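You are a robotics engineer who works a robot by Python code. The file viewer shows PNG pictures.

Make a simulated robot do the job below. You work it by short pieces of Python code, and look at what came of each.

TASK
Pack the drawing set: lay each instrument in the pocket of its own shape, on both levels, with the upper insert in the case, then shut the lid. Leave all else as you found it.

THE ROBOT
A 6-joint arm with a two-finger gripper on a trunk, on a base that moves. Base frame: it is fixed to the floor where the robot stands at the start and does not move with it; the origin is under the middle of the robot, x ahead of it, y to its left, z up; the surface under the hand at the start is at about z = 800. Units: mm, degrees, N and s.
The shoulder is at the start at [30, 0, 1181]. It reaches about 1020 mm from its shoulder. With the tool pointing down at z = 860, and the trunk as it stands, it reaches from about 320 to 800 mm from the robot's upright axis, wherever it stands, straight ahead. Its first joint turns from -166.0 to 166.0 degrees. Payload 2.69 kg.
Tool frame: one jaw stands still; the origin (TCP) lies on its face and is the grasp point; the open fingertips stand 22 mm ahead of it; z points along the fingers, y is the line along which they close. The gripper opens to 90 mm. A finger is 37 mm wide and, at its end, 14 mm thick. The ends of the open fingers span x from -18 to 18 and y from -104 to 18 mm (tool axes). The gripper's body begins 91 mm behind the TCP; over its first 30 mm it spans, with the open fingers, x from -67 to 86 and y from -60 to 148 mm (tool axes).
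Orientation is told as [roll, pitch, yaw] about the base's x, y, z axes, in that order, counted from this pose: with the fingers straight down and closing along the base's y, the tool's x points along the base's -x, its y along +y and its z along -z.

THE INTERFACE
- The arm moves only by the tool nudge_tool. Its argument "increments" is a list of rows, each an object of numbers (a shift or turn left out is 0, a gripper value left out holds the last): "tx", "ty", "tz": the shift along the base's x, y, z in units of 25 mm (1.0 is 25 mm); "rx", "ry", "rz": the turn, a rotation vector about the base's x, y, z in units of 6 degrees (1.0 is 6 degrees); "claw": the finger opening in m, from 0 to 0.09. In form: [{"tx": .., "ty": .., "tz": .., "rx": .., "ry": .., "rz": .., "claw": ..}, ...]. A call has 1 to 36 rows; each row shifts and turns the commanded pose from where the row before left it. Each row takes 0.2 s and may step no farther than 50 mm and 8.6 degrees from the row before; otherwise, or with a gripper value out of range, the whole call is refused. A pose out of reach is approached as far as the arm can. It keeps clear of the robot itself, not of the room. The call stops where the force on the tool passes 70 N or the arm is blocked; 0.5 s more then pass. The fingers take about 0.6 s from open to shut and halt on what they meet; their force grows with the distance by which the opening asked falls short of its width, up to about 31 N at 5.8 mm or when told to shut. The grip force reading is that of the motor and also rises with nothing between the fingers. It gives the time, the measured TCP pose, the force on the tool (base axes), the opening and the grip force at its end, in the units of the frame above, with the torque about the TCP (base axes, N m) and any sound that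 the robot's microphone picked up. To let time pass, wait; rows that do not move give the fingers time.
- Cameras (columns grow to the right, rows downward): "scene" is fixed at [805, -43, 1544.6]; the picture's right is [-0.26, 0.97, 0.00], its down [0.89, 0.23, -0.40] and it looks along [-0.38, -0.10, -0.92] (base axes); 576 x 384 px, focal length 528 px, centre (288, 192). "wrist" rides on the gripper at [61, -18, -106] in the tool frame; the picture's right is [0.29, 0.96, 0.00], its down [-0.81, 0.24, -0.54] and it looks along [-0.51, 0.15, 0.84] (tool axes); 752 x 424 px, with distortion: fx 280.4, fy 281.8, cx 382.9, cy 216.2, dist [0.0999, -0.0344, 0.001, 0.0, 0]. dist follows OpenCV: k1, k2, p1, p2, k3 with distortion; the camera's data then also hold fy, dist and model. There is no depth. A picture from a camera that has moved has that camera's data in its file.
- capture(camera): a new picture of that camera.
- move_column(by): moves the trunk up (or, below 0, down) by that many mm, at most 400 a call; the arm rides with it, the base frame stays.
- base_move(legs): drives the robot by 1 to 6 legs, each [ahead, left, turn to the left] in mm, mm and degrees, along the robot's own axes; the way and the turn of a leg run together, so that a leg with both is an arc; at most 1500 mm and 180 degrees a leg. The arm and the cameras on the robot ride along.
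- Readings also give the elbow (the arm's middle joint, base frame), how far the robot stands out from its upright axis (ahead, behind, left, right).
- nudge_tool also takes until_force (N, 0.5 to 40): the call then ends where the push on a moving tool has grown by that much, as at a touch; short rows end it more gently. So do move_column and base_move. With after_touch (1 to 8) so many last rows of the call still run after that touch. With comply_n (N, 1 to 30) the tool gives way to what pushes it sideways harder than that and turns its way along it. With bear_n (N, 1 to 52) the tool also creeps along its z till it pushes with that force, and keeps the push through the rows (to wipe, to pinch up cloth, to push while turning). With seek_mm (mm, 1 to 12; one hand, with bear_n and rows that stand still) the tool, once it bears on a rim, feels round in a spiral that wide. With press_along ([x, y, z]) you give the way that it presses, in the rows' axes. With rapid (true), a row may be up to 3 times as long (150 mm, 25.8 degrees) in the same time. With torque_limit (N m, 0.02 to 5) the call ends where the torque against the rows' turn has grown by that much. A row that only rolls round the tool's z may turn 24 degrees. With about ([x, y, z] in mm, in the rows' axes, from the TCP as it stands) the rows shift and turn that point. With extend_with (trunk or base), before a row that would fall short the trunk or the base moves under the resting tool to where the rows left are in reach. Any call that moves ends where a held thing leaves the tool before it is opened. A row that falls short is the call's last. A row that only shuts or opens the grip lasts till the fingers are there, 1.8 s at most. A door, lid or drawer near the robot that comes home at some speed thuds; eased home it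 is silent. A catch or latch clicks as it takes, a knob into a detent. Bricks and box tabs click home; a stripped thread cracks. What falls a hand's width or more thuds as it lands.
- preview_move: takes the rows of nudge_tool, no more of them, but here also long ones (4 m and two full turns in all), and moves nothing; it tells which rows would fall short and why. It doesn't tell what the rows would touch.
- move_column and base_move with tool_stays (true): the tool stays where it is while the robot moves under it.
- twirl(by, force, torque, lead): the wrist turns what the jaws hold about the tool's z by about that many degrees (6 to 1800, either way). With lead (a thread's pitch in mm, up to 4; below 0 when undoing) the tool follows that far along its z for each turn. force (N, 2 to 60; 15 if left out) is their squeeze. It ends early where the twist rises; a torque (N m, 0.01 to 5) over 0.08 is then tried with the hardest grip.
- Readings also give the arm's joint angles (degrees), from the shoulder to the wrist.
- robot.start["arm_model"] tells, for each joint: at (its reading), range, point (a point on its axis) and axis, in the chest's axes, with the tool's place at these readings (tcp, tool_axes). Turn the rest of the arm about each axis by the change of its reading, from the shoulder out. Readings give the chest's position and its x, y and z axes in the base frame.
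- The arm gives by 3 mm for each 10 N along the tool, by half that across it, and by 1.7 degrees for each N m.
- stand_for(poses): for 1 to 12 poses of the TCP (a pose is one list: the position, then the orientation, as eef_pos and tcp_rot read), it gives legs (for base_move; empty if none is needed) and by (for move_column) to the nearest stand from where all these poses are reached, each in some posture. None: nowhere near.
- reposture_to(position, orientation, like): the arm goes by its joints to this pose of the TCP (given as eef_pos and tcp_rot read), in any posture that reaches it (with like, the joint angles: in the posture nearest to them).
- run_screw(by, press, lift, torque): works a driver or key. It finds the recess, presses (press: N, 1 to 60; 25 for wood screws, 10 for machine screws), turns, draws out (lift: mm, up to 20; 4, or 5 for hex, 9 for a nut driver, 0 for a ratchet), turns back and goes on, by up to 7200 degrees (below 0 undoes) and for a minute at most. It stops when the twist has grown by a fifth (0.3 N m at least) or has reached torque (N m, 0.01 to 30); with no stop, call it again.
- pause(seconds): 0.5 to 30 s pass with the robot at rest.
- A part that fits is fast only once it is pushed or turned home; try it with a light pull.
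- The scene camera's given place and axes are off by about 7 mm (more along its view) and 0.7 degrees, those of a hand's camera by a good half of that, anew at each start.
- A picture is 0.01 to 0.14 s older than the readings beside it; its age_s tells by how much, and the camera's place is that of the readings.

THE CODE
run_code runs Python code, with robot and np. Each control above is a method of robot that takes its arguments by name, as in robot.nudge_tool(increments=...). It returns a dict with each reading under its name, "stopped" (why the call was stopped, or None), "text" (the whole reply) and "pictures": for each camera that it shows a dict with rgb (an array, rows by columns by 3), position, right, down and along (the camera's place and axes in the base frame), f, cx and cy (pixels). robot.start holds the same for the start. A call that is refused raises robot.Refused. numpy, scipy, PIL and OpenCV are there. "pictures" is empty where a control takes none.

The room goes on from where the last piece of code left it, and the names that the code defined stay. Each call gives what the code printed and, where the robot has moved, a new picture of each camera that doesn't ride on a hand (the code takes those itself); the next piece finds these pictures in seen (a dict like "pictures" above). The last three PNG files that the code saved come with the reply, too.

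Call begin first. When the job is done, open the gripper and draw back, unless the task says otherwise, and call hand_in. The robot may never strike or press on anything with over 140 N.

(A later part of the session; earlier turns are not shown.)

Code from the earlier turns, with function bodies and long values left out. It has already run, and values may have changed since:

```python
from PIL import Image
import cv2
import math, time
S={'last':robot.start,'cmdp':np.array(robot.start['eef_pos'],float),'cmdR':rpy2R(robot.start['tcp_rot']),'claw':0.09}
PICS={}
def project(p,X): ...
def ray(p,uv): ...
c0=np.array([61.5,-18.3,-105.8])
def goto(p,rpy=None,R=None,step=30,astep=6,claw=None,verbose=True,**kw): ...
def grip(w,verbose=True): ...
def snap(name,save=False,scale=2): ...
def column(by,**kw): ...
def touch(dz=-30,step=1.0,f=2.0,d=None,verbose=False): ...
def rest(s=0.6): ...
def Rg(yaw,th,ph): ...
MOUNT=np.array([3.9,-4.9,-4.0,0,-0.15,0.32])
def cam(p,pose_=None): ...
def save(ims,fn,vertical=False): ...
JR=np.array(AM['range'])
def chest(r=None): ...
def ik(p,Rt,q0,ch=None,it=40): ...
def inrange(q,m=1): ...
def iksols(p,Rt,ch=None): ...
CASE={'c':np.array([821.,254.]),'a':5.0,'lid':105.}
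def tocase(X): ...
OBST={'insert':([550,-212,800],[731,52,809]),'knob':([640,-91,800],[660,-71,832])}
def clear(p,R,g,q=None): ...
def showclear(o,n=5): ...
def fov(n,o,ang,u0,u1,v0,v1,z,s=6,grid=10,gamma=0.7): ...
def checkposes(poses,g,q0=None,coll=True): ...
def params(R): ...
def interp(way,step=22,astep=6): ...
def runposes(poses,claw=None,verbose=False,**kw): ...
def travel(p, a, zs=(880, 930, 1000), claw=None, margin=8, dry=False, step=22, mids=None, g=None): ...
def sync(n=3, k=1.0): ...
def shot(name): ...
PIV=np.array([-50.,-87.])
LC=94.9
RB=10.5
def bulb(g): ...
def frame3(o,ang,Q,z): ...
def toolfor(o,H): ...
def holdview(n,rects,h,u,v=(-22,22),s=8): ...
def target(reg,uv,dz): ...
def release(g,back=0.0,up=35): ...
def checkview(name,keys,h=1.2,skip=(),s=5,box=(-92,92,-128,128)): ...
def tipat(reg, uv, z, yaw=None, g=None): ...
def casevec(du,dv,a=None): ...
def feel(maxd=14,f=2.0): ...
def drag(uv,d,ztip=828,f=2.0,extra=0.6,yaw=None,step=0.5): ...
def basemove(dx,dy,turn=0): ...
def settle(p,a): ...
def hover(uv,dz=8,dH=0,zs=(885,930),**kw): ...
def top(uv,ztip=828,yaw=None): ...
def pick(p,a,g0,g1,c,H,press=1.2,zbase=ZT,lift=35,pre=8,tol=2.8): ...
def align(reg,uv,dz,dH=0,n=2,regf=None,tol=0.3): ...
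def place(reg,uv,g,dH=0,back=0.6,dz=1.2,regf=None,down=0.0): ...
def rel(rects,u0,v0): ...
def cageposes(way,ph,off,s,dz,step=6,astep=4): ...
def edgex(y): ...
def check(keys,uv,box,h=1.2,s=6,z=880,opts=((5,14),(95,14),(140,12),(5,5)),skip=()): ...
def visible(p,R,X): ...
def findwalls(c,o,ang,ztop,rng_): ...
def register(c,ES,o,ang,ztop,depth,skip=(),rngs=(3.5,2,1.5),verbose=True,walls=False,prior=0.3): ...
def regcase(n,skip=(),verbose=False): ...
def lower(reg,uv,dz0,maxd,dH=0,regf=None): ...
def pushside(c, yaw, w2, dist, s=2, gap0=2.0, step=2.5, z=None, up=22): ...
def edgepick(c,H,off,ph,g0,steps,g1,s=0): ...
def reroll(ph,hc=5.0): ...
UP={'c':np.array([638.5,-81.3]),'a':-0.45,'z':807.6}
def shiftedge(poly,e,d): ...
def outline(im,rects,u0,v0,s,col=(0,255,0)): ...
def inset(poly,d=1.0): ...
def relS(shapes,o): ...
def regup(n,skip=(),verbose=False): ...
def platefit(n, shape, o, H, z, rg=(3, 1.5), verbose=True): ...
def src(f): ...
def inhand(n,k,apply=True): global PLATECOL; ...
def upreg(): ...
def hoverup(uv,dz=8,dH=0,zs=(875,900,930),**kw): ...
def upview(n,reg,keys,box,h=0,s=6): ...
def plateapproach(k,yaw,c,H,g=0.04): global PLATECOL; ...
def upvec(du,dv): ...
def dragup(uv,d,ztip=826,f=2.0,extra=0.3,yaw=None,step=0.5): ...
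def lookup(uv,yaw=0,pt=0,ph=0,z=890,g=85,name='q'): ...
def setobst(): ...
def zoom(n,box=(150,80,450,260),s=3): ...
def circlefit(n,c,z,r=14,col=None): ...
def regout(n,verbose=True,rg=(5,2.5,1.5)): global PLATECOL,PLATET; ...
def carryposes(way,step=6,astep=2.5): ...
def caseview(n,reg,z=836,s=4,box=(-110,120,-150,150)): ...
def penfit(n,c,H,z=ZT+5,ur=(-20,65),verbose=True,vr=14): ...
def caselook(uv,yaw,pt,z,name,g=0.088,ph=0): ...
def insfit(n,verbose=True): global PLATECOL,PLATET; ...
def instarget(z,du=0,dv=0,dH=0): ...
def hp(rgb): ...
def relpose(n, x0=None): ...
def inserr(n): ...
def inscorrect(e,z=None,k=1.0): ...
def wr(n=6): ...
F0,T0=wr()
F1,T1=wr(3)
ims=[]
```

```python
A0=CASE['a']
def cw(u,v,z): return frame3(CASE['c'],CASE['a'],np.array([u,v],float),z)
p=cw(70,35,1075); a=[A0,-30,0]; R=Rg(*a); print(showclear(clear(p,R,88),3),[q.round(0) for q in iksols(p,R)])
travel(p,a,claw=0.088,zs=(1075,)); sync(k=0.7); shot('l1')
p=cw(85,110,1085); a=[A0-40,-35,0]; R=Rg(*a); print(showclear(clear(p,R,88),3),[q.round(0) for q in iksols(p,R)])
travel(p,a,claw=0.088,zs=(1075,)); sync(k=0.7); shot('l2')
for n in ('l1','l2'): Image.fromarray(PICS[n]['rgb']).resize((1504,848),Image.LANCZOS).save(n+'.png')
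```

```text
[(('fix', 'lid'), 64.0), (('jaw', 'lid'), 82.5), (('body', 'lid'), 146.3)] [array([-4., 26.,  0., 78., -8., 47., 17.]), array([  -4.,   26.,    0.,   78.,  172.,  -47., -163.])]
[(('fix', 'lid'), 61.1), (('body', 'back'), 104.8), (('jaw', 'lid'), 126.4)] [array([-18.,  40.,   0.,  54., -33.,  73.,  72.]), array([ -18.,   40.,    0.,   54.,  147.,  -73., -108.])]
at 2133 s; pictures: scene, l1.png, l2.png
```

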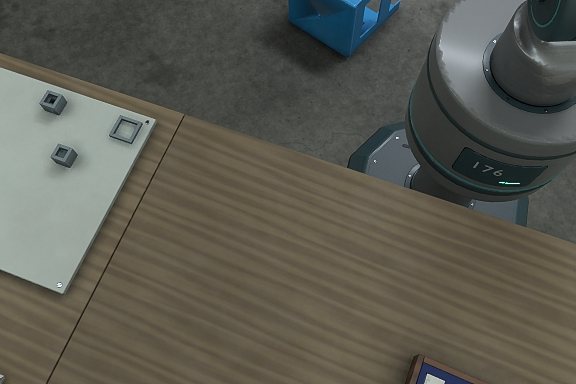

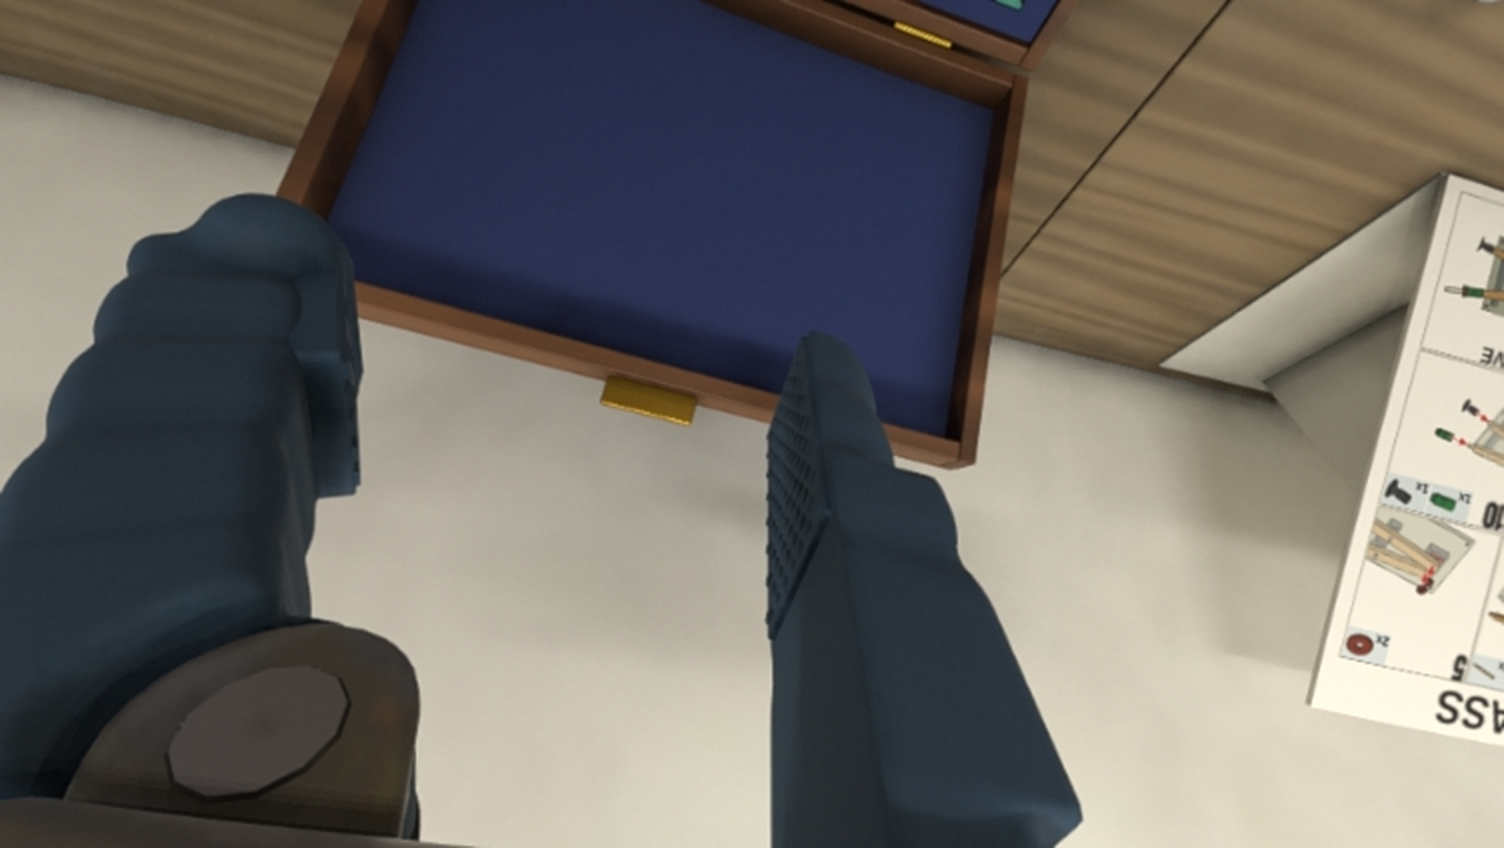

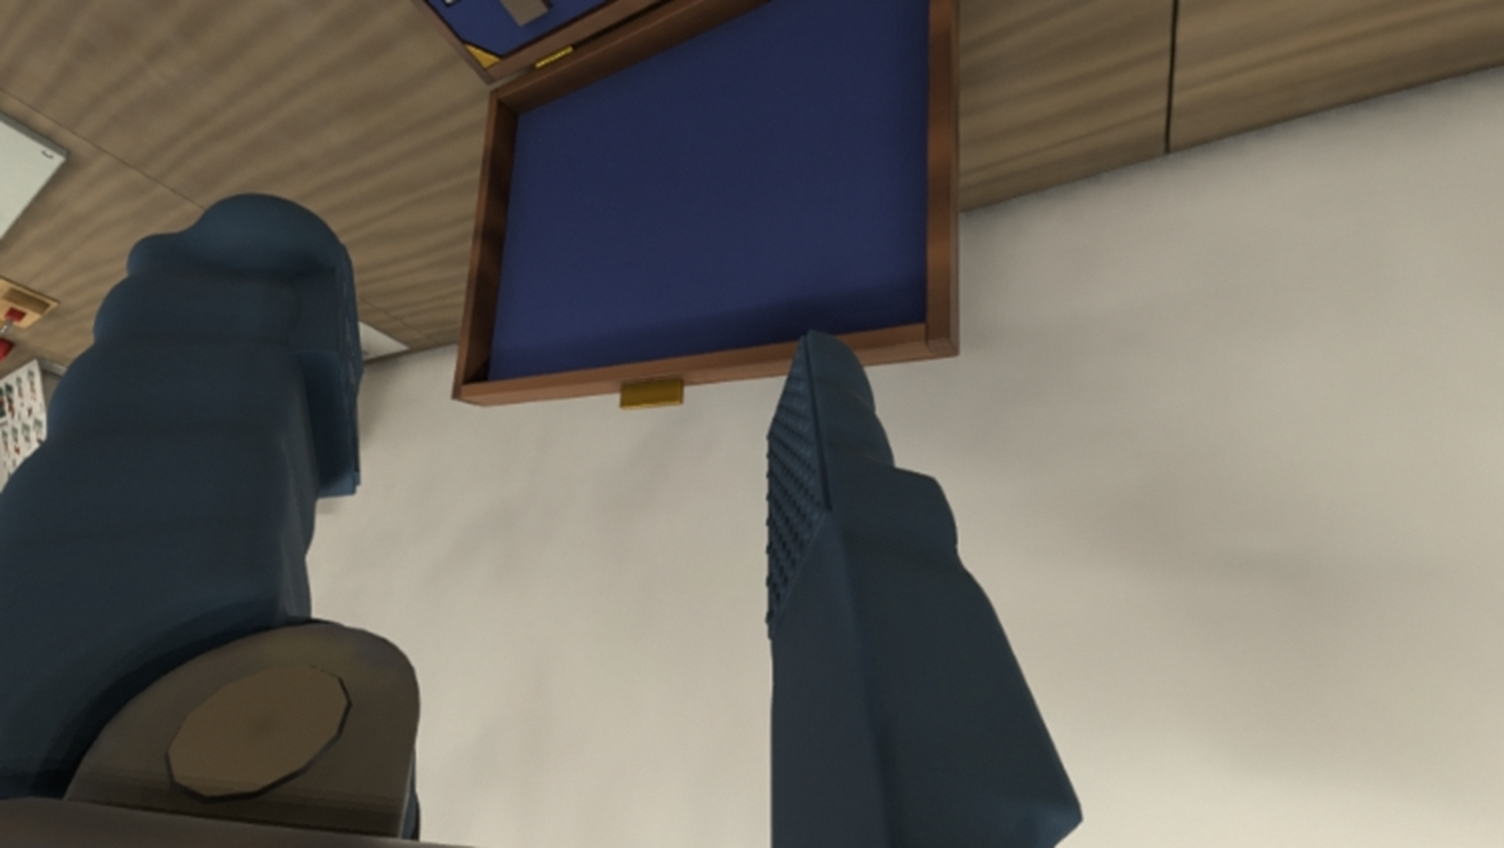

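```python
def tri(p1,p2,n1='l1',n2='l2'):
    A=np.zeros((3,3)); b=np.zeros(3); L=[]
    for n,p_ in ((n1,p1),(n2,p2)):
        cm=cam(PICS[n]); d=ray(cm,(np.array([p_],float)+.5)/2-.5)[0]; d/=np.linalg.norm(d); M=np.eye(3)-np.outer(d,d); A+=M; b+=M@cm['position']; L.append((cm['position'],M))
    X=np.linalg.solve(A,b); return tocase(X).round(1),round(float(np.linalg.norm(L[0][1]@(X-L[0][0]))),1)
for nm,p1,p2 in [('base r',(607,377),(621,383)),('base l',(697,396),(683,379)),('tip r',(601,401),(620,405)),('tip l',(690,421),(683,401)),('lid tl',(975,462),(947,343)),('lid tl back',(952,467),(958,355))]: print(nm,tri(p1,p2))
def z2(n,cx,cy,w=45,h=30,s=8): return np.array(Image.fromarray((255*(PICS[n]['rgb'][cy-h:cy+h,cx-w:cx+w]/255.)**0.6).astype(np.uint8)).resize((2*w*s,2*h*s),Image.BICUBIC))
save([z2('l1',325,198),z2('l2',325,196)],'v'); save([z2('l1',470,220),z2('l2',455,170)],'w')
```

```text
base r (array([ 155.7,  -20. , 1020.7]), 0.5)
base l (array([ 157.4,   15.2, 1019.5]), 0.9)
tip r (array([ 158.7,  -19.8, 1030.6]), 0.0)
tip l (array([ 161.6,   14.9, 1029. ]), 0.7)
lid tl (array([ 149.5,  133.8, 1022.2]), 1.3)
lid tl back (array([ 167.5,  134.2, 1016.4]), 0.8)
at 2133 s; pictures: v.png, w.png
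```

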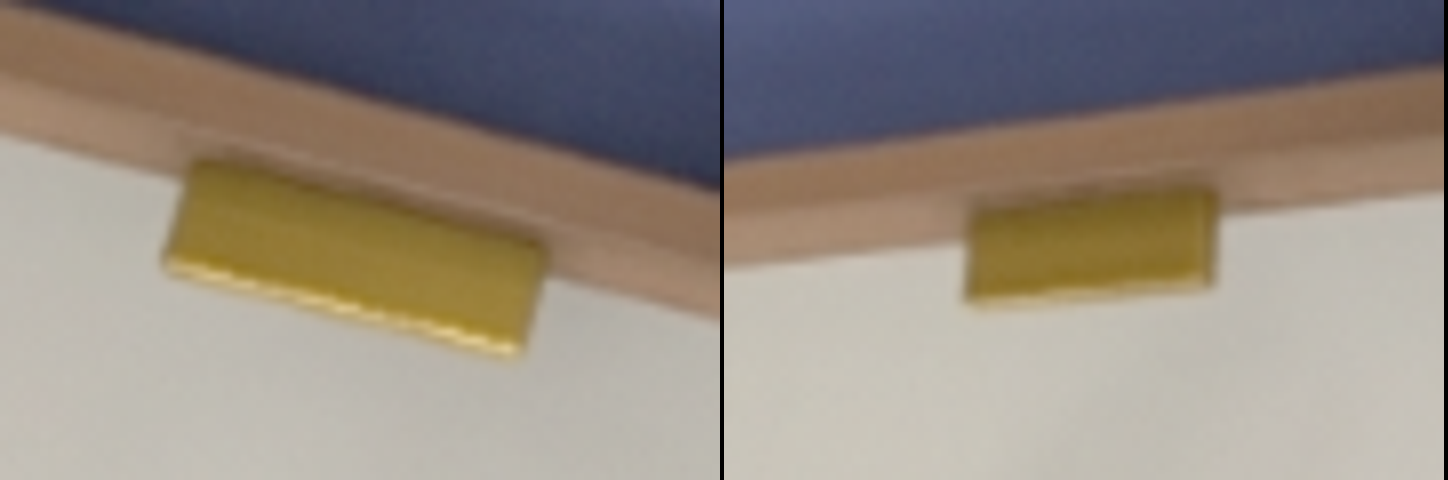

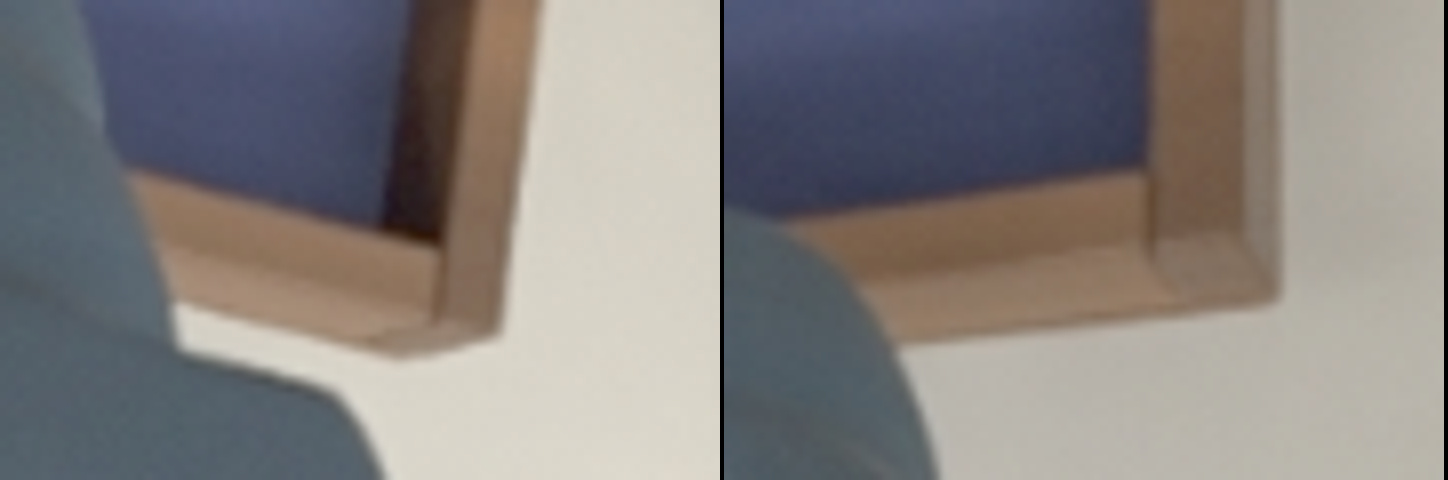

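```python
HU,HZ=99.0,834.0; LL=196.0
def lid2c(th,r,n):
    t=math.radians(th); return np.array([HU-r*math.cos(t)+n*math.sin(t),HZ+r*math.sin(t)+n*math.cos(t)])
def c2lid(th,P):
    t=math.radians(th); du=P[...,0]-HU; dz=P[...,1]-HZ
    return np.stack([-du*math.cos(t)+dz*math.sin(t),du*math.sin(t)+dz*math.cos(t)],-1)
def sd2(P,lo,hi):
    d=np.maximum(np.array(lo)-P,P-np.array(hi)); return np.linalg.norm(np.maximum(d,0),axis=-1)+np.minimum(d.max(-1),0)
def liddist(th,P):
    L=c2lid(th,P); return np.minimum.reduce([sd2(L,[LL-8,0],[LL,19.5]),sd2(L,[0,15],[LL,19.5]),sd2(L,[LL,7],[LL+11,10.5])])
def tool2(tip,psi,YZ):
    s,c_=math.sin(math.radians(psi)),math.cos(math.radians(psi)); d=np.array([s,-c_]); y=np.array([-c_,-s])
    return tip+YZ[:,:1]*y+(YZ[:,1:]-22)*d
FACE=np.array([[0,z_] for z_ in np.arange(-50,22.1,0.25)]+[[y_,22] for y_ in range(1,14)],float)
def jaw2(g):
    cb=bulb(g); u_=(cb-PIV)/LC; n_=np.array([-u_[1],u_[0]]); ts=np.linspace(0,2*np.pi,90)
    return np.vstack([cb+RB*np.column_stack([np.cos(ts),np.sin(ts)])]+[cb+sg*10.5*n_-np.arange(0,45,0.5)[:,None]*u_ for sg in(-1,1)])
PSI=lambda th: float(np.interp(th,[0,20,45,75,90,106],[38,32,22,8,2,0]))
RT=lambda th: float(np.interp(th,[0,12,30,45,75,90,106],[201,200.5,194,188,180,176,171]))
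def lidpose(th,gapf=0.0):
    psi=PSI(th); ns=np.arange(-25,14,0.1)
    for n in ns:
        if liddist(th,tool2(lid2c(th,RT(th),n),psi,FACE)).min()<gapf+0.05: break
    tip=lid2c(th,RT(th),n)
    for g in np.arange(45,2,-0.5):
        if liddist(th,tool2(tip,psi,jaw2(g))).min()<2.5: break
    return tip,psi,g,n
def lidtool(tip,psi,v=-2.0):
    R=Rg(CASE['a']+90,0,-psi); return cw(tip[0],v,tip[1])-R@np.array([0,0,22.]),R
im=np.full((700,1500,3),255,np.uint8)
for i,th in enumerate([105,90,75,60,45,30,20,10,5,0]):
    tip,psi,g,n=lidpose(th); bc=c2lid(th,tool2(tip,psi,bulb(g)[None]))[0]
    print(th,'tip',tip.round(1),'psi',round(psi),'g',g,'n',round(n,1),'bulb r,n',bc.round(1))
    o=np.array([150+300*(i%5),200+350*(i//5)]); px=lambda P:(o+(P-tip)*[3,-3]).astype(np.int32)
    for lo,hi in (([LL-8,0],[LL,19.5]),([150,15],[LL,19.5]),([LL,7],[LL+11,10.5])):
        cv2.fillPoly(im,[px(np.array([lid2c(th,*q_) for q_ in ((lo[0],lo[1]),(hi[0],lo[1]),(hi[0],hi[1]),(lo[0],hi[1]))]))],(150,90,50))
    if th<15: cv2.fillPoly(im,[px(np.array([[-97.3,800],[-89.3,800],[-89.3,833.6],[-97.3,833.6]]))],(100,60,30))
    cv2.fillPoly(im,[px(tool2(tip,psi,np.array([[0,-30],[0,22],[14,22],[18,-30.]])))],(70,100,140))
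    for q_ in px(tool2(tip,psi,jaw2(g))): cv2.circle(im,tuple(int(x) for x in q_),1,(70,100,140),-1)
    cv2.putText(im,str(th),(int(o[0])-140,int(o[1])-150),0,0.8,(0,0,0),2)
save([im],'v'); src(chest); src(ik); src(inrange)
```

```text
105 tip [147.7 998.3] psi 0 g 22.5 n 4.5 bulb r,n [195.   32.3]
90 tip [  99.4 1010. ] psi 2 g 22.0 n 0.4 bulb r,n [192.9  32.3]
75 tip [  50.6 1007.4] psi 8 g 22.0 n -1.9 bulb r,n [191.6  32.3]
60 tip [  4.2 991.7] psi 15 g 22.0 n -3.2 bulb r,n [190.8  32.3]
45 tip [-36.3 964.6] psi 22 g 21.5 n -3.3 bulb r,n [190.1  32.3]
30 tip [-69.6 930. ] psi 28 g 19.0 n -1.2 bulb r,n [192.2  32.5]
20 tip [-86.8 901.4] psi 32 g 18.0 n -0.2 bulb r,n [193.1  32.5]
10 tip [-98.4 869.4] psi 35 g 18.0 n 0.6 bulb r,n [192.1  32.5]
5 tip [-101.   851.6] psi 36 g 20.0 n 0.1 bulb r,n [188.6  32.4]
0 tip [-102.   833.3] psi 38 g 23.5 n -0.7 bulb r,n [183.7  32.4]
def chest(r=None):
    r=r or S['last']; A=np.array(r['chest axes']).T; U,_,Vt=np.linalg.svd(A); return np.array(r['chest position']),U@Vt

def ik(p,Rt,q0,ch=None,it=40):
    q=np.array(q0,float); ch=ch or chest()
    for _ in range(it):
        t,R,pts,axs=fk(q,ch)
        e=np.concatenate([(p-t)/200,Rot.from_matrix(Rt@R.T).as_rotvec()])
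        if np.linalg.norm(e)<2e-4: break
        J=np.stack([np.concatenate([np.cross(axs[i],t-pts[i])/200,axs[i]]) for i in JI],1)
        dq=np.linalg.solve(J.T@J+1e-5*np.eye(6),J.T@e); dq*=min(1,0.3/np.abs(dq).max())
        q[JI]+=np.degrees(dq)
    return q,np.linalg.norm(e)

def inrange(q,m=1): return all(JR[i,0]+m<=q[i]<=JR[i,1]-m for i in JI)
at 2133 s; pictures: v.png
```

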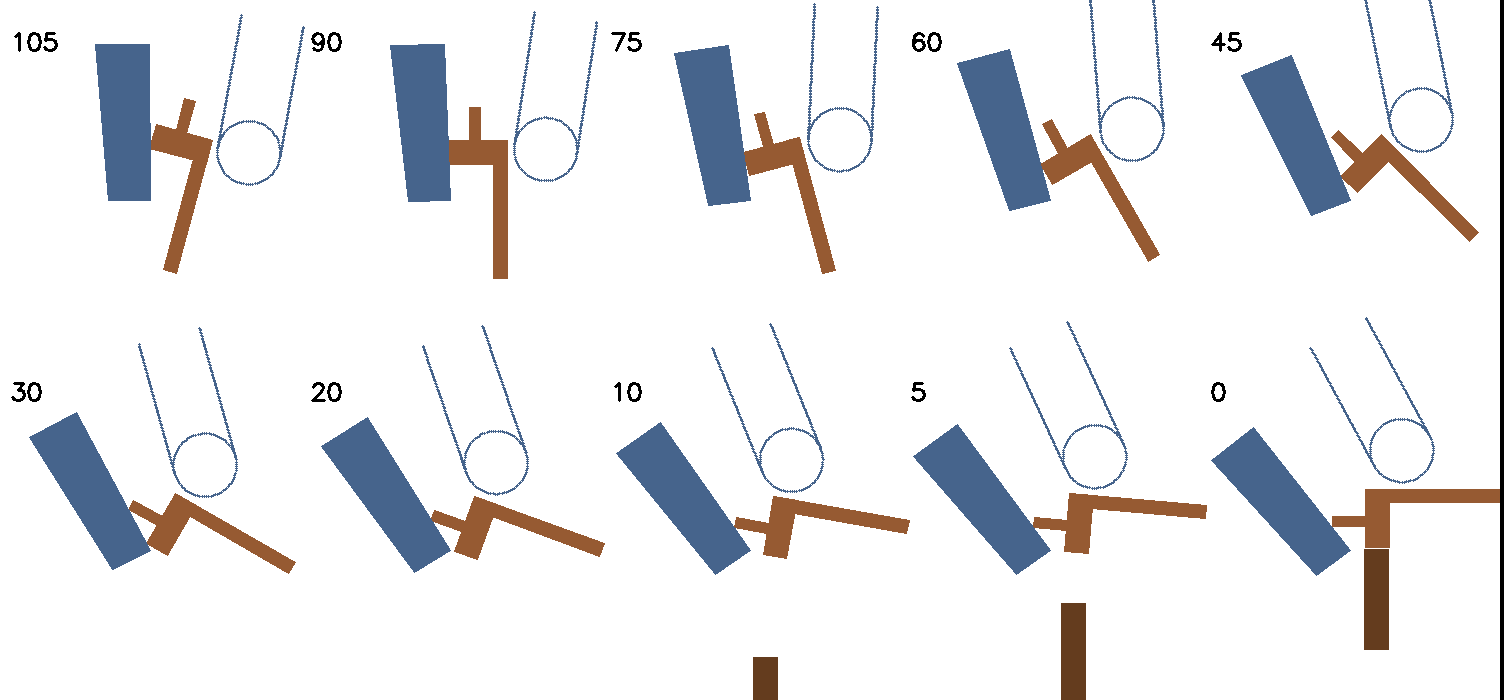

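```python
RT=lambda th: float(np.interp(th,[0,12,30,45,75,90,106],[200,199.3,193,187,179,175,171]))
THS=np.arange(105,-0.1,-1.5); LP=[lidpose(t) for t in THS]
tips=np.array([x[0] for x in LP]); print('max step',np.linalg.norm(np.diff(tips,axis=0),axis=1).max().round(1))
LPOSES=[lidtool(x[0],x[1]) for x in LP]
ch0=chest()
for dy in (-200,-140,-80,0,80):
  for dzt in (0,100):
    ch=(ch0[0]+[0,dy,dzt],ch0[1]); sols=iksols(*LPOSES[0],ch)
    if not sols: print(dy,dzt,'no start'); continue
    q=sols[0]; Q=[q]; ok=True
    for p,R in LPOSES[1:]:
        q,e=ik(p,R,q,ch); Q.append(q); ok&=(e<3e-3) and inrange(q,3)
    Q=np.array(Q); print(dy,dzt,ok,'start',Q[0].round(0),'end',Q[-1].round(0),'min|j5|',np.abs(Q[:,5]).min().round(0),'max dq',np.abs(np.diff(Q,axis=0)).max().round(1))
print(JR)
```

```text
max step 5.5
-200 0 no start
-200 100 no start
-140 0 no start
-140 100 no start
-80 0 no start
-80 100 no start
0 0 no start
0 100 no start
80 0 no start
80 100 no start
[[-164.  164.]
 [ -84.  118.]
 [   0.    0.]
 [   2.  147.]
 [-164.  164.]
 [-115.  115.]
 [-172.  172.]]
at 2133 s; pictures: none, as the robot has not moved
```

```python
PSI=lambda th: float(np.interp(th,[0,20,45,75,90,106],[38,32,22,12,10,10]))
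RT=lambda th: float(np.interp(th,[0,12,30,45,75,90,106],[200,199.3,193,187,177,170,163]))
LP=[lidpose(t) for t in THS]; LPOSES=[lidtool(x[0],x[1]) for x in LP]
print([(t,x[2],round(x[3],1),c2lid(t,tool2(x[0],x[1],bulb(x[2])[None]))[0].round(0).tolist()) for t,x in list(zip(THS,LP))[::7]])
for dx in (0,15):
 for dy in (-160,-100,0,80,140):
  for dzt in (50,150):
    ch=(ch0[0]+[dx,dy,dzt],ch0[1]); sols=iksols(*LPOSES[0],ch)
    if not sols: print(dx,dy,dzt,'no start'); continue
    q=sols[0]; Q=[q]; ok=True
    for p,R in LPOSES[1:]:
        q,e=ik(p,R,q,ch); Q.append(q); ok&=(e<3e-3) and inrange(q,3)
    Q=np.array(Q); print(dx,dy,dzt,ok,'start',Q[0].round(0),'end',Q[-1].round(0),'min|j5|',np.abs(Q[:,5]).min().round(0),'max dq',np.abs(np.diff(Q,axis=0)).max().round(1))
```

```text
[(np.float64(105.0), np.float64(21.5), np.float64(11.5), [191.0, 34.0]), (np.float64(94.5), np.float64(22.0), np.float64(5.2), [191.0, 33.0]), (np.float64(84.0), np.float64(22.0), np.float64(1.3), [191.0, 32.0]), (np.float64(73.5), np.float64(22.0), np.float64(-1.3), [191.0, 32.0]), (np.float64(63.0), np.float64(22.5), np.float64(-2.9), [190.0, 32.0]), (np.float64(52.5), np.float64(22.0), np.float64(-3.7), [189.0, 32.0]), (np.float64(42.0), np.float64(21.5), np.float64(-3.6), [189.0, 32.0]), (np.float64(31.5), np.float64(20.0), np.float64(-2.2), [190.0, 32.0]), (np.float64(21.0), np.float64(19.5), np.float64(-1.2), [191.0, 32.0]), (np.float64(10.5), np.float64(19.5), np.float64(-0.5), [190.0, 32.0]), (np.float64(0.0), np.float64(26.0), np.float64(-1.9), [181.0, 32.0])]
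0 -160 50 True start [-11.  61.   0.  27.  -3.  82. -70.] end [ -28.   30.    0.  127. -111.   23.   54.] min|j5| 19.0 max dq 4.6
0 -160 150 True start [-11.  61.   0.  42.  -3.  67. -69.] end [ -28.   44.    0.  125. -133.   30.   77.] min|j5| 16.0 max dq 6.2
0 -100 50 True start [ -7.  57.   0.  35.  -2.  78. -75.] end [ -21.   28.    0.  131. -127.   22.   63.] min|j5| 15.0 max dq 6.2
0 -100 150 True start [ -7.  59.   0.  47.  -3.  64. -74.] end [ -21.   43.    0.  129. -145.   31.   83.] min|j5| 12.0 max dq 8.4
0 0 50 True start [  1.  56.   0.  38.  -1.  76. -83.] end [  -6.   26.    0.  135. -154.   20.   77.] min|j5| 7.0 max dq 13.1
0 0 150 False start [  1.  58.   0.  49.  -1.  63. -82.] end [  -6.   42.    0.  133. -164.   34.   88.] min|j5| 6.0 max dq 17.7
0 80 50 False start [  7.  58.   0.  34.  -0.  78. -89.] end [   6.   26.    0.  135. -177.   19.   88.] min|j5| 1.0 max dq 80.0
0 80 150 False start [  7.  59.   0.  47.  -0.  64. -89.] end [   6.   42.    0.  133. -178.   33.   90.] min|j5| 1.0 max dq 80.5
0 140 50 False start [ 12.  62.   0.  25.   1.  83. -94.] end [  15.   27.    0.  133.  166.   19. -262.] min|j5| 4.0 max dq 24.7
0 140 150 False start [ 12.  62.   0.  41.   1.  67. -94.] end [  15.   43.    0.  131.  172.   32. -268.] min|j5| 3.0 max dq 33.5
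15 -160 50 True start [-11.  55.   0.  38.  -3.  77. -70.] end [ -29.   29.    0.  129. -113.   24.   56.] min|j5| 19.0 max dq 4.7
15 -160 150 True start [-11.  57.   0.  50.  -4.  63. -69.] end [ -29.   43.    0.  127. -133.   31.   79.] min|j5| 16.0 max dq 6.3
15 -100 50 True start [ -7.  53.   0.  44.  -3.  74. -74.] end [ -21.   27.    0.  134. -128.   23.   65.] min|j5| 15.0 max dq 6.3
15 -100 150 True start [ -7.  55.   0.  54.  -3.  61. -74.] end [ -21.   42.    0.  132. -146.   33.   85.] min|j5| 12.0 max dq 8.4
15 0 50 True start [  1.  51.   0.  46.  -1.  73. -83.] end [  -6.   25.    0.  138. -155.   22.   79.] min|j5| 7.0 max dq 13.4
15 0 150 False start [  1.  54.   0.  56.  -1.  60. -82.] end [  -6.   42.    0.  136. -165.   35.   89.] min|j5| 5.0 max dq 18.1
15 80 50 False start [  8.  53.   0.  43.   0.  74. -89.] end [   7.   25.    0.  138. -177.   21.   89.] min|j5| 1.0 max dq 91.3
15 80 150 False start [  8.  56.   0.  53.   0.  61. -89.] end [   7.   42.    0.  136. -178.   35.   90.] min|j5| 1.0 max dq 111.9
15 140 50 False start [ 12.  56.   0.  37.   1.  77. -94.] end [  16.   26.    0.  136.  166.   20. -263.] min|j5| 4.0 max dq 23.3
15 140 150 False start [ 12.  58.   0.  49.   1.  63. -94.] end [  16.   42.    0.  134.  172.   34. -269.] min|j5| 3.0 max dq 30.5
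at 2133 s; pictures: none, as the robot has not moved
```

```python
p,R=LPOSES[-1]; CASE['lid']=0.0; print('end',showclear({k_:v for k_,v in clear(p,R,26,np.array([-28,30,0,127,-111,23,54.])).items() if k_[0] in('body','arm')},4)); CASE['lid']=105.0
travel([800,300,1085],[A0,-10,0],claw=0.034,zs=(1085,))
basemove(0,-160); column(50); sync(k=0.5)
p0,R0_=LPOSES[0]; a0=params(R0_); yv=R0_[:,1]; zv=R0_[:,2]
ph_=p0+4*yv-62*zv; print(ph_,a0,showclear(clear(ph_,R0_,34),4))
travel(ph_,a0,claw=0.034,zs=(1110,1130)); settle(ph_,a0); shot('l3')
def lidover(n,th,s=2):
    cm=cam(PICS[n]); im=np.array(Image.fromarray((255*(PICS[n]['rgb']/255.)**0.7).astype(np.uint8)).resize((752*s,424*s),Image.LANCZOS))
    def seg(a,b,col):
        P=np.linspace(a,b,20); W=np.array([cw(lid2c(th,r,n_)[0],v,lid2c(th,r,n_)[1]) for r,v,n_ in P]); uv=project(cm,W); uv=uv[np.isfinite(uv).all(1)&(np.abs(uv)<3000).all(1)]
        if len(uv)>1: cv2.polylines(im,[(((uv+.5)*s-.5)*16).astype(np.int32)],False,col,1,cv2.LINE_AA,4)
    for n_ in (0,19.5): seg((LL,-138,n_),(LL,136,n_),(0,255,0))
    seg((LL-8,-130,0),(LL-8,128,0),(0,255,0))
    for v in (-20,16):
        for n_ in (7,10.5): seg((LL,v,n_),(LL+11,v,n_),(255,0,0))
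    for n_ in (7,10.5): seg((LL+11,-20,n_),(LL+11,16,n_),(255,0,0))
    return im
save([lidover('l3',105)],'v')
```

```text
end [(('body', 'table'), 25.7), (('body', 'lid'), 74.8), (('body', 'knobs'), 93.6), (('body', 'cnear'), 97.9)]
base [153.7, 63.0, -0.1] None
t 2138.0 pos [800.7, 142.8, 1134.9] rot [0.0, -10.0, -8.4] F [0.0, 0.1, 0.3] gap 33.6 gf 0.0 stop None
[ 945.65  203.96 1070.92] [ 81.6   0.  -10. ] [(('fix', 'lid'), 16.4), (('jaw', 'lid'), 23.2), (('body', 'lid'), 106.2), (('jaw', 'back'), 111.5)]
NO PATH [(None, 1110, 90, 'reach@13'), (None, 1110, -270, 'limit@18 [ -9.  58.   0.  16.  -2. 114. 128.]'), (None, 1130, 90, 'reach@12'), (None, 1130, -270, 'reach@18'), ((620, 60), 1110, 90, 'reach@42'), ((620, 60), 1110, -270, 'limit@38 [  4.   6.   0. 103.   6.  75. 173.]'), ((620, 60), 1130, 90, 'reach@41'), ((620, 60), 1130, -270, 'limit@38 [  4.   6.   0. 100.   6.  78. 173.]')]
Traceback (most recent call last):
  File "code215", line 6, in <module>
    travel(ph_,a0,claw=0.034,zs=(1110,1130)); settle(ph_,a0); shot('l3')
    ~~~~~~^^^^^^^^^^^^^^^^^^^^^^^^^^^^^^^^^^
  File "code33", line 71, in travel
    print('NO PATH',msgs[:8]); raise RuntimeError('no path')
                               ^^^^^^^^^^^^^^^^^^^^^^^^^^^^^
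RuntimeError: no path
at 2138 s; pictures: scene
```

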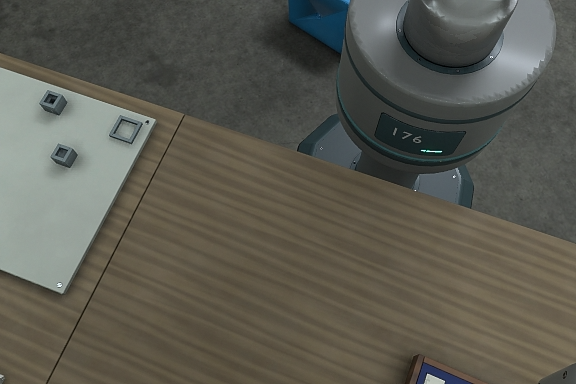

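```python
print([q.round(0) for q in iksols(ph_,R0_)])
mid=ph_-np.array([110,-16,0])
poses=interp([(S['cp'],params(S['cR'])),(mid,a0),(ph_,a0)],15); worst,prob,q=checkposes(poses,34); print(prob,q.round(0),showclear(worst,3)); assert not prob and min(worst.values())>10
runposes(poses); settle(ph_,a0); shot('l3')
def lidover(n,th,s=2):
    cm=cam(PICS[n]); im=np.array(Image.fromarray((255*(PICS[n]['rgb']/255.)**0.7).astype(np.uint8)).resize((752*s,424*s),Image.LANCZOS))
    def seg(a,b,col):
        P=np.linspace(a,b,20); W=np.array([cw(lid2c(th,r,n_)[0],v,lid2c(th,r,n_)[1]) for r,v,n_ in P]); uv=project(cm,W); uv=uv[np.isfinite(uv).all(1)&(np.abs(uv)<3000).all(1)]
        if len(uv)>1: cv2.polylines(im,[(((uv+.5)*s-.5)*16).astype(np.int32)],False,col,1,cv2.LINE_AA,4)
    for n_ in (0,19.5): seg((LL,-138,n_),(LL,136,n_),(0,255,0))
    seg((LL-8,-130,0),(LL-8,128,0),(0,255,0))
    for v in (-20,16):
        for n_ in (7,10.5): seg((LL,v,n_),(LL+11,v,n_),(255,0,0))
    for n_ in (7,10.5): seg((LL+11,-20,n_),(LL+11,16,n_),(255,0,0))
    return im
save([lidover('l3',105)],'v')
```

```text
[array([-12.,  61.,   0.,  18.,  -3.,  92., -70.]), array([-12.,  61.,   0.,  17., 177., -92., 109.])]
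[] [-12.  61.   0.  18.  -3.  92. -70.] [(('fix', 'lid'), 16.4), (('jaw', 'lid'), 17.5), (('body', 'lid'), 106.2)]
at 2144 s; pictures: scene, v.png
```

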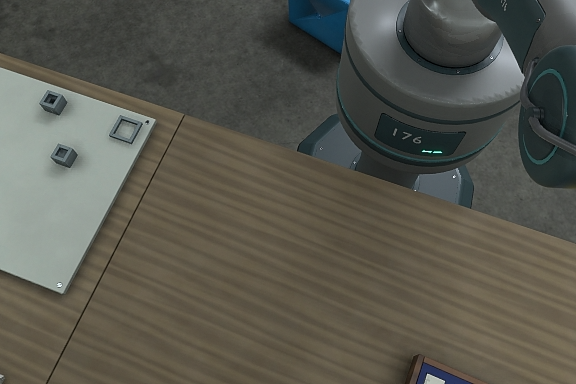

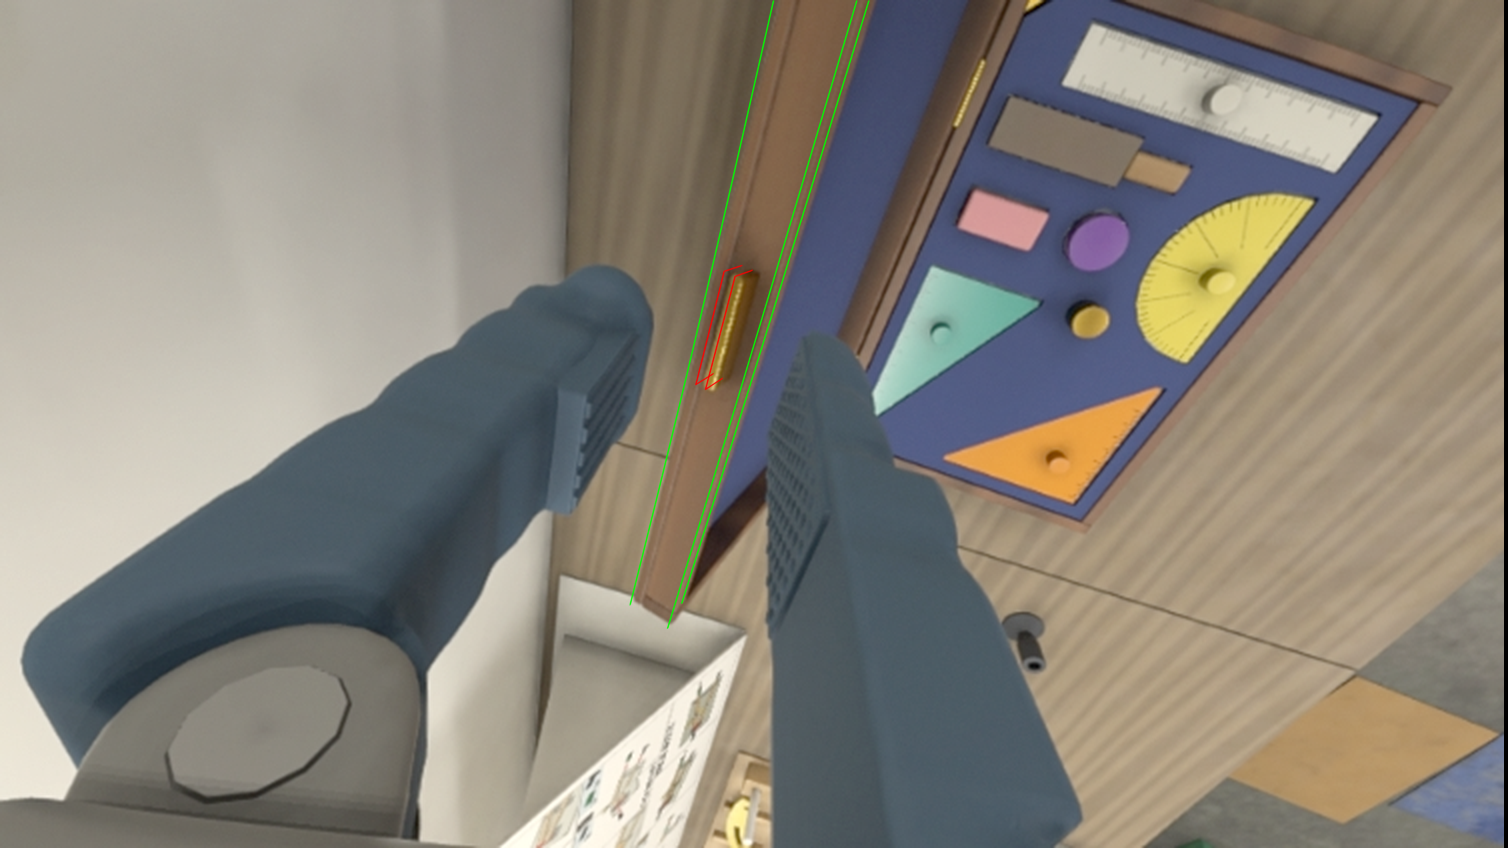

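```python
def liddist(th,P):
    L=c2lid(th,P); return np.minimum.reduce([sd2(L,[LL-8,0],[LL,19.5]),sd2(L,[0,15],[LL,19.5]),sd2(L,[LL,5],[LL+11,8.2])])
LP=[lidpose(t) for t in THS]; LPOSES=[lidtool(x[0],x[1]) for x in LP]; print([x[2] for x in LP][::4])
p0,R0_=LPOSES[0]
r=goto(p0+4*yv-38*zv,step=4,verbose=False)
r=touch(38,step=1.5,f=2.0,d=zv); r=rest(0.5); print(r['eef_pos'],(p0+4*yv).round(1),r['mean force']); shot('l4')
assert np.linalg.norm(np.array(r['eef_pos'])-(p0+4*yv))<4
goto(p0+2*yv,step=1,verbose=False); grip(26,False); r=rest(0.6); print(r['finger_gap'],r['grasp_force'],r['mean force']); shot('l5')
save([lidover('l5',105)],'v')
```

```text
[np.float64(21.5), np.float64(22.0), np.float64(22.0), np.float64(22.0), np.float64(22.0), np.float64(22.0), np.float64(22.0), np.float64(22.5), np.float64(22.5), np.float64(22.0), np.float64(22.0), np.float64(22.0), np.float64(22.0), np.float64(22.0), np.float64(22.0), np.float64(22.5), np.float64(24.0), np.float64(27.5)]
[956.3, 202.6, 1009.1] [ 956.3  202.4 1009.9] [0.19, 0.2, -0.08]
25.4 0.2 [0.27, -0.26, 0.14]
at 2155 s; pictures: scene, v.png
```

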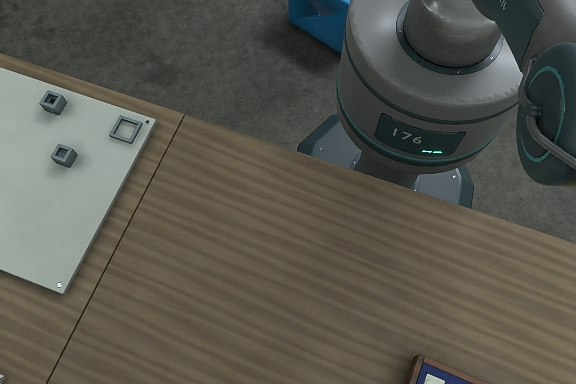

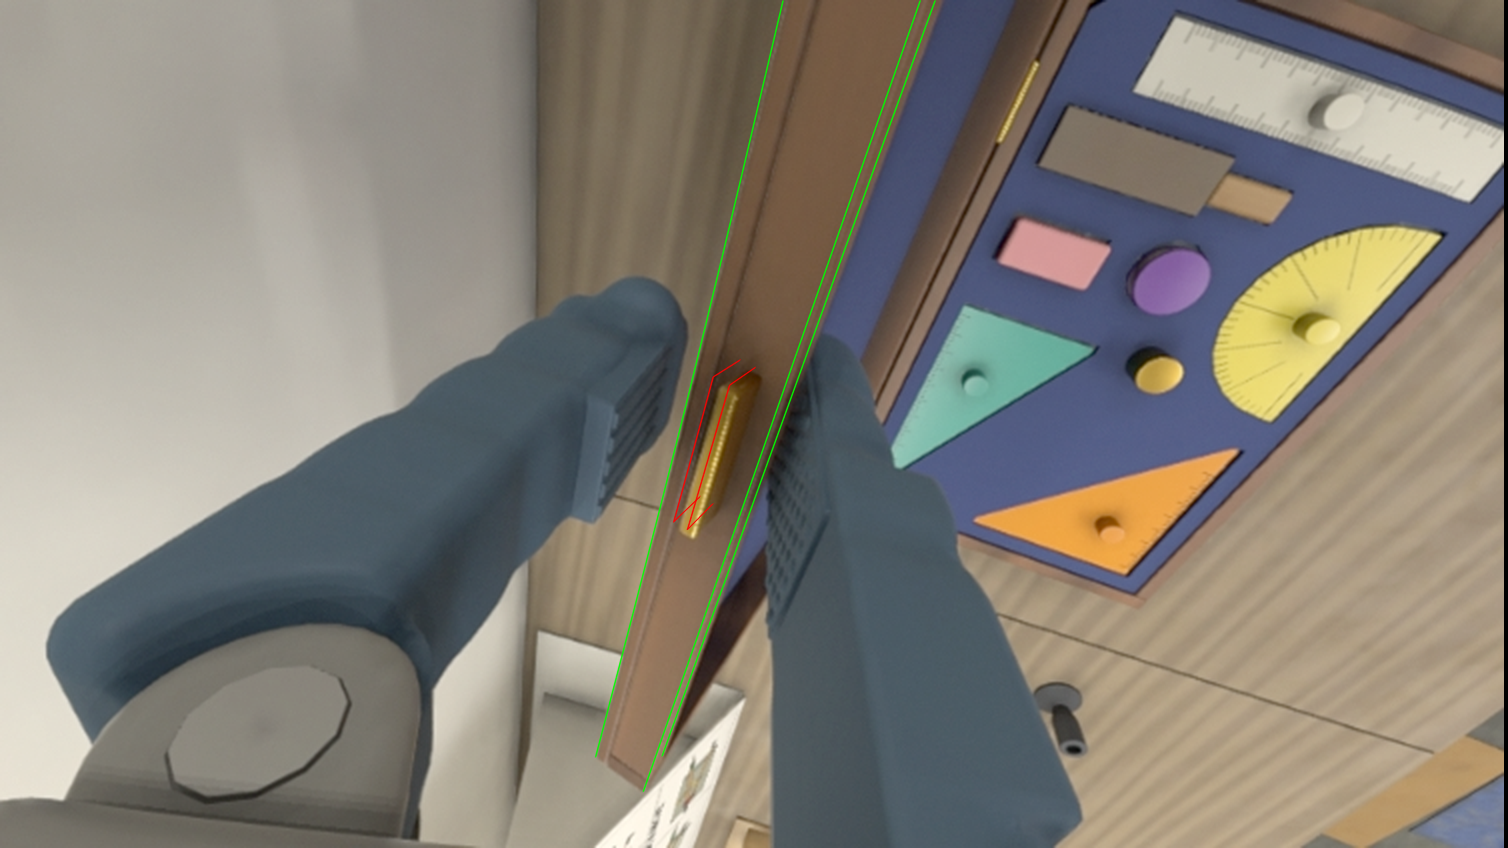

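```python
def lidseg(t0,t1,g,f=7):
    idx=[i for i,t in enumerate(THS) if t1-1e-6<=t<t0-1e-6]
    r=runposes([LPOSES[i] for i in idx],claw=g/1000,until_force=f); txt=r['text']; r=rest(0.8)
    print(t1,r['eef_pos'],LPOSES[idx[-1]][0].round(1),'F',r['mean force'],'gap',r['finger_gap'],r['joint angles'],[l for l in txt.split('\n') if 'sound' in l or 'hear' in l]); return THS[idx[-1]]
t=lidseg(105,93,25.4); shot('m1'); t=lidseg(t,81,25.4); shot('m2'); t=lidseg(t,69,25.4); shot('m3')
save([lidover('m2',81,1),lidover('m3',69,1)],'v')
```

```text
93 [921.7, 206.3, 1022.2] [ 920.5  207.7 1023.9] F [0.1, 0.12, -0.32] gap 25.4 [-12.3, 48.4, 0.0, 49.3, -3.6, 72.9, -68.7] []
81 [882.5, 212.3, 1025.4] [ 880.4  213.6 1027.7] F [-0.07, -0.14, -0.21] gap 25.4 [-13.7, 40.3, 0.0, 63.7, -4.6, 65.7, -66.5] []
69 [841.2, 218.4, 1021.0] [ 840.5  219.5 1021.7] F [-0.14, -0.08, -0.07] gap 25.4 [-15.4, 32.8, 0.0, 78.1, -6.9, 56.4, -63.1] []
at 2164 s; pictures: scene, v.png
```

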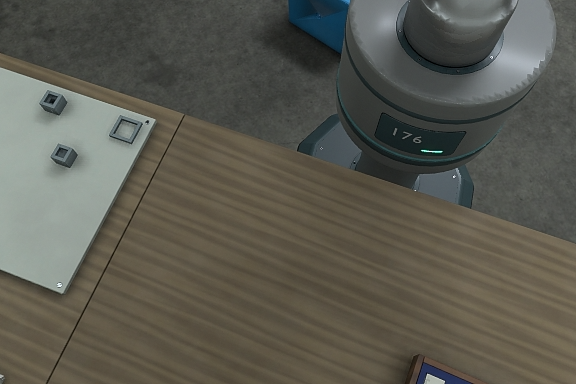

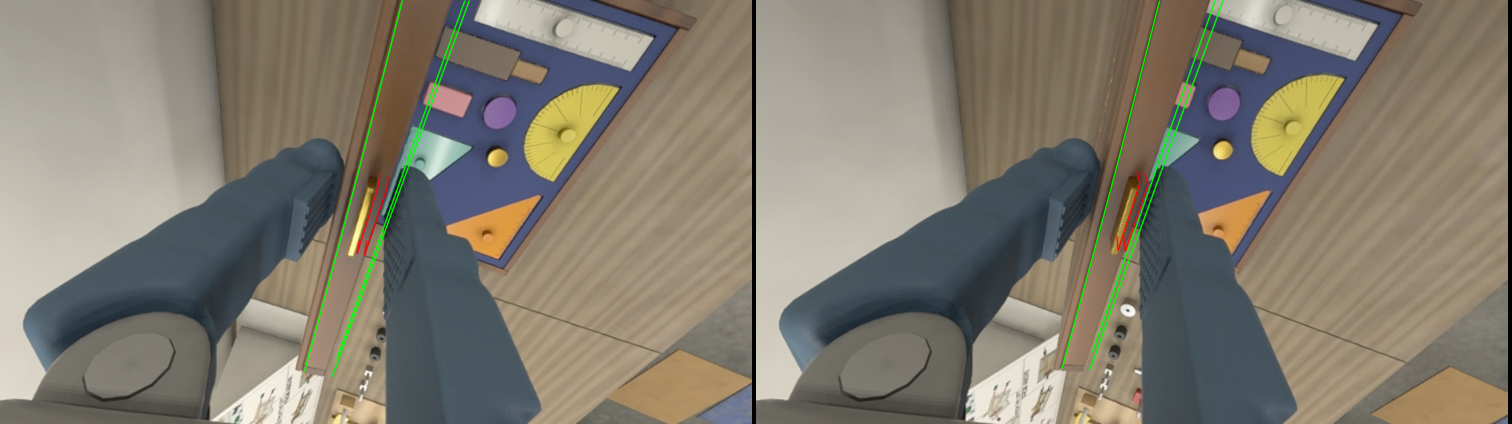

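```python
t=lidseg(t,45,25.4); shot('m1'); t=lidseg(t,30,25.4); shot('m2'); t=lidseg(t,15,25.4); shot('m3')
save([lidover('m1',45,1),lidover('m2',30,1)],'w'); save([lidover('m3',15,2)],'v')
```

```text
45 [770.9, 228.0, 983.5] [769.5 230.  983.9] F [-0.71, 0.46, -0.64] gap 25.4 [-19.9, 23.1, 0.0, 102.0, -16.9, 36.3, -49.6] []
30 [734.6, 235.2, 943.9] [733.7 235.3 946.7] F [-0.78, 0.46, -0.11] gap 25.4 [-23.3, 21.2, 0.0, 113.9, -35.3, 25.0, -28.5] []
15 [711.0, 238.5, 899.3] [709.  238.9 901.1] F [-0.15, -0.09, -0.95] gap 25.4 [-26.3, 23.2, 0.0, 122.7, -73.2, 18.9, 12.4] []
at 2176 s; pictures: scene, w.png, v.png
```

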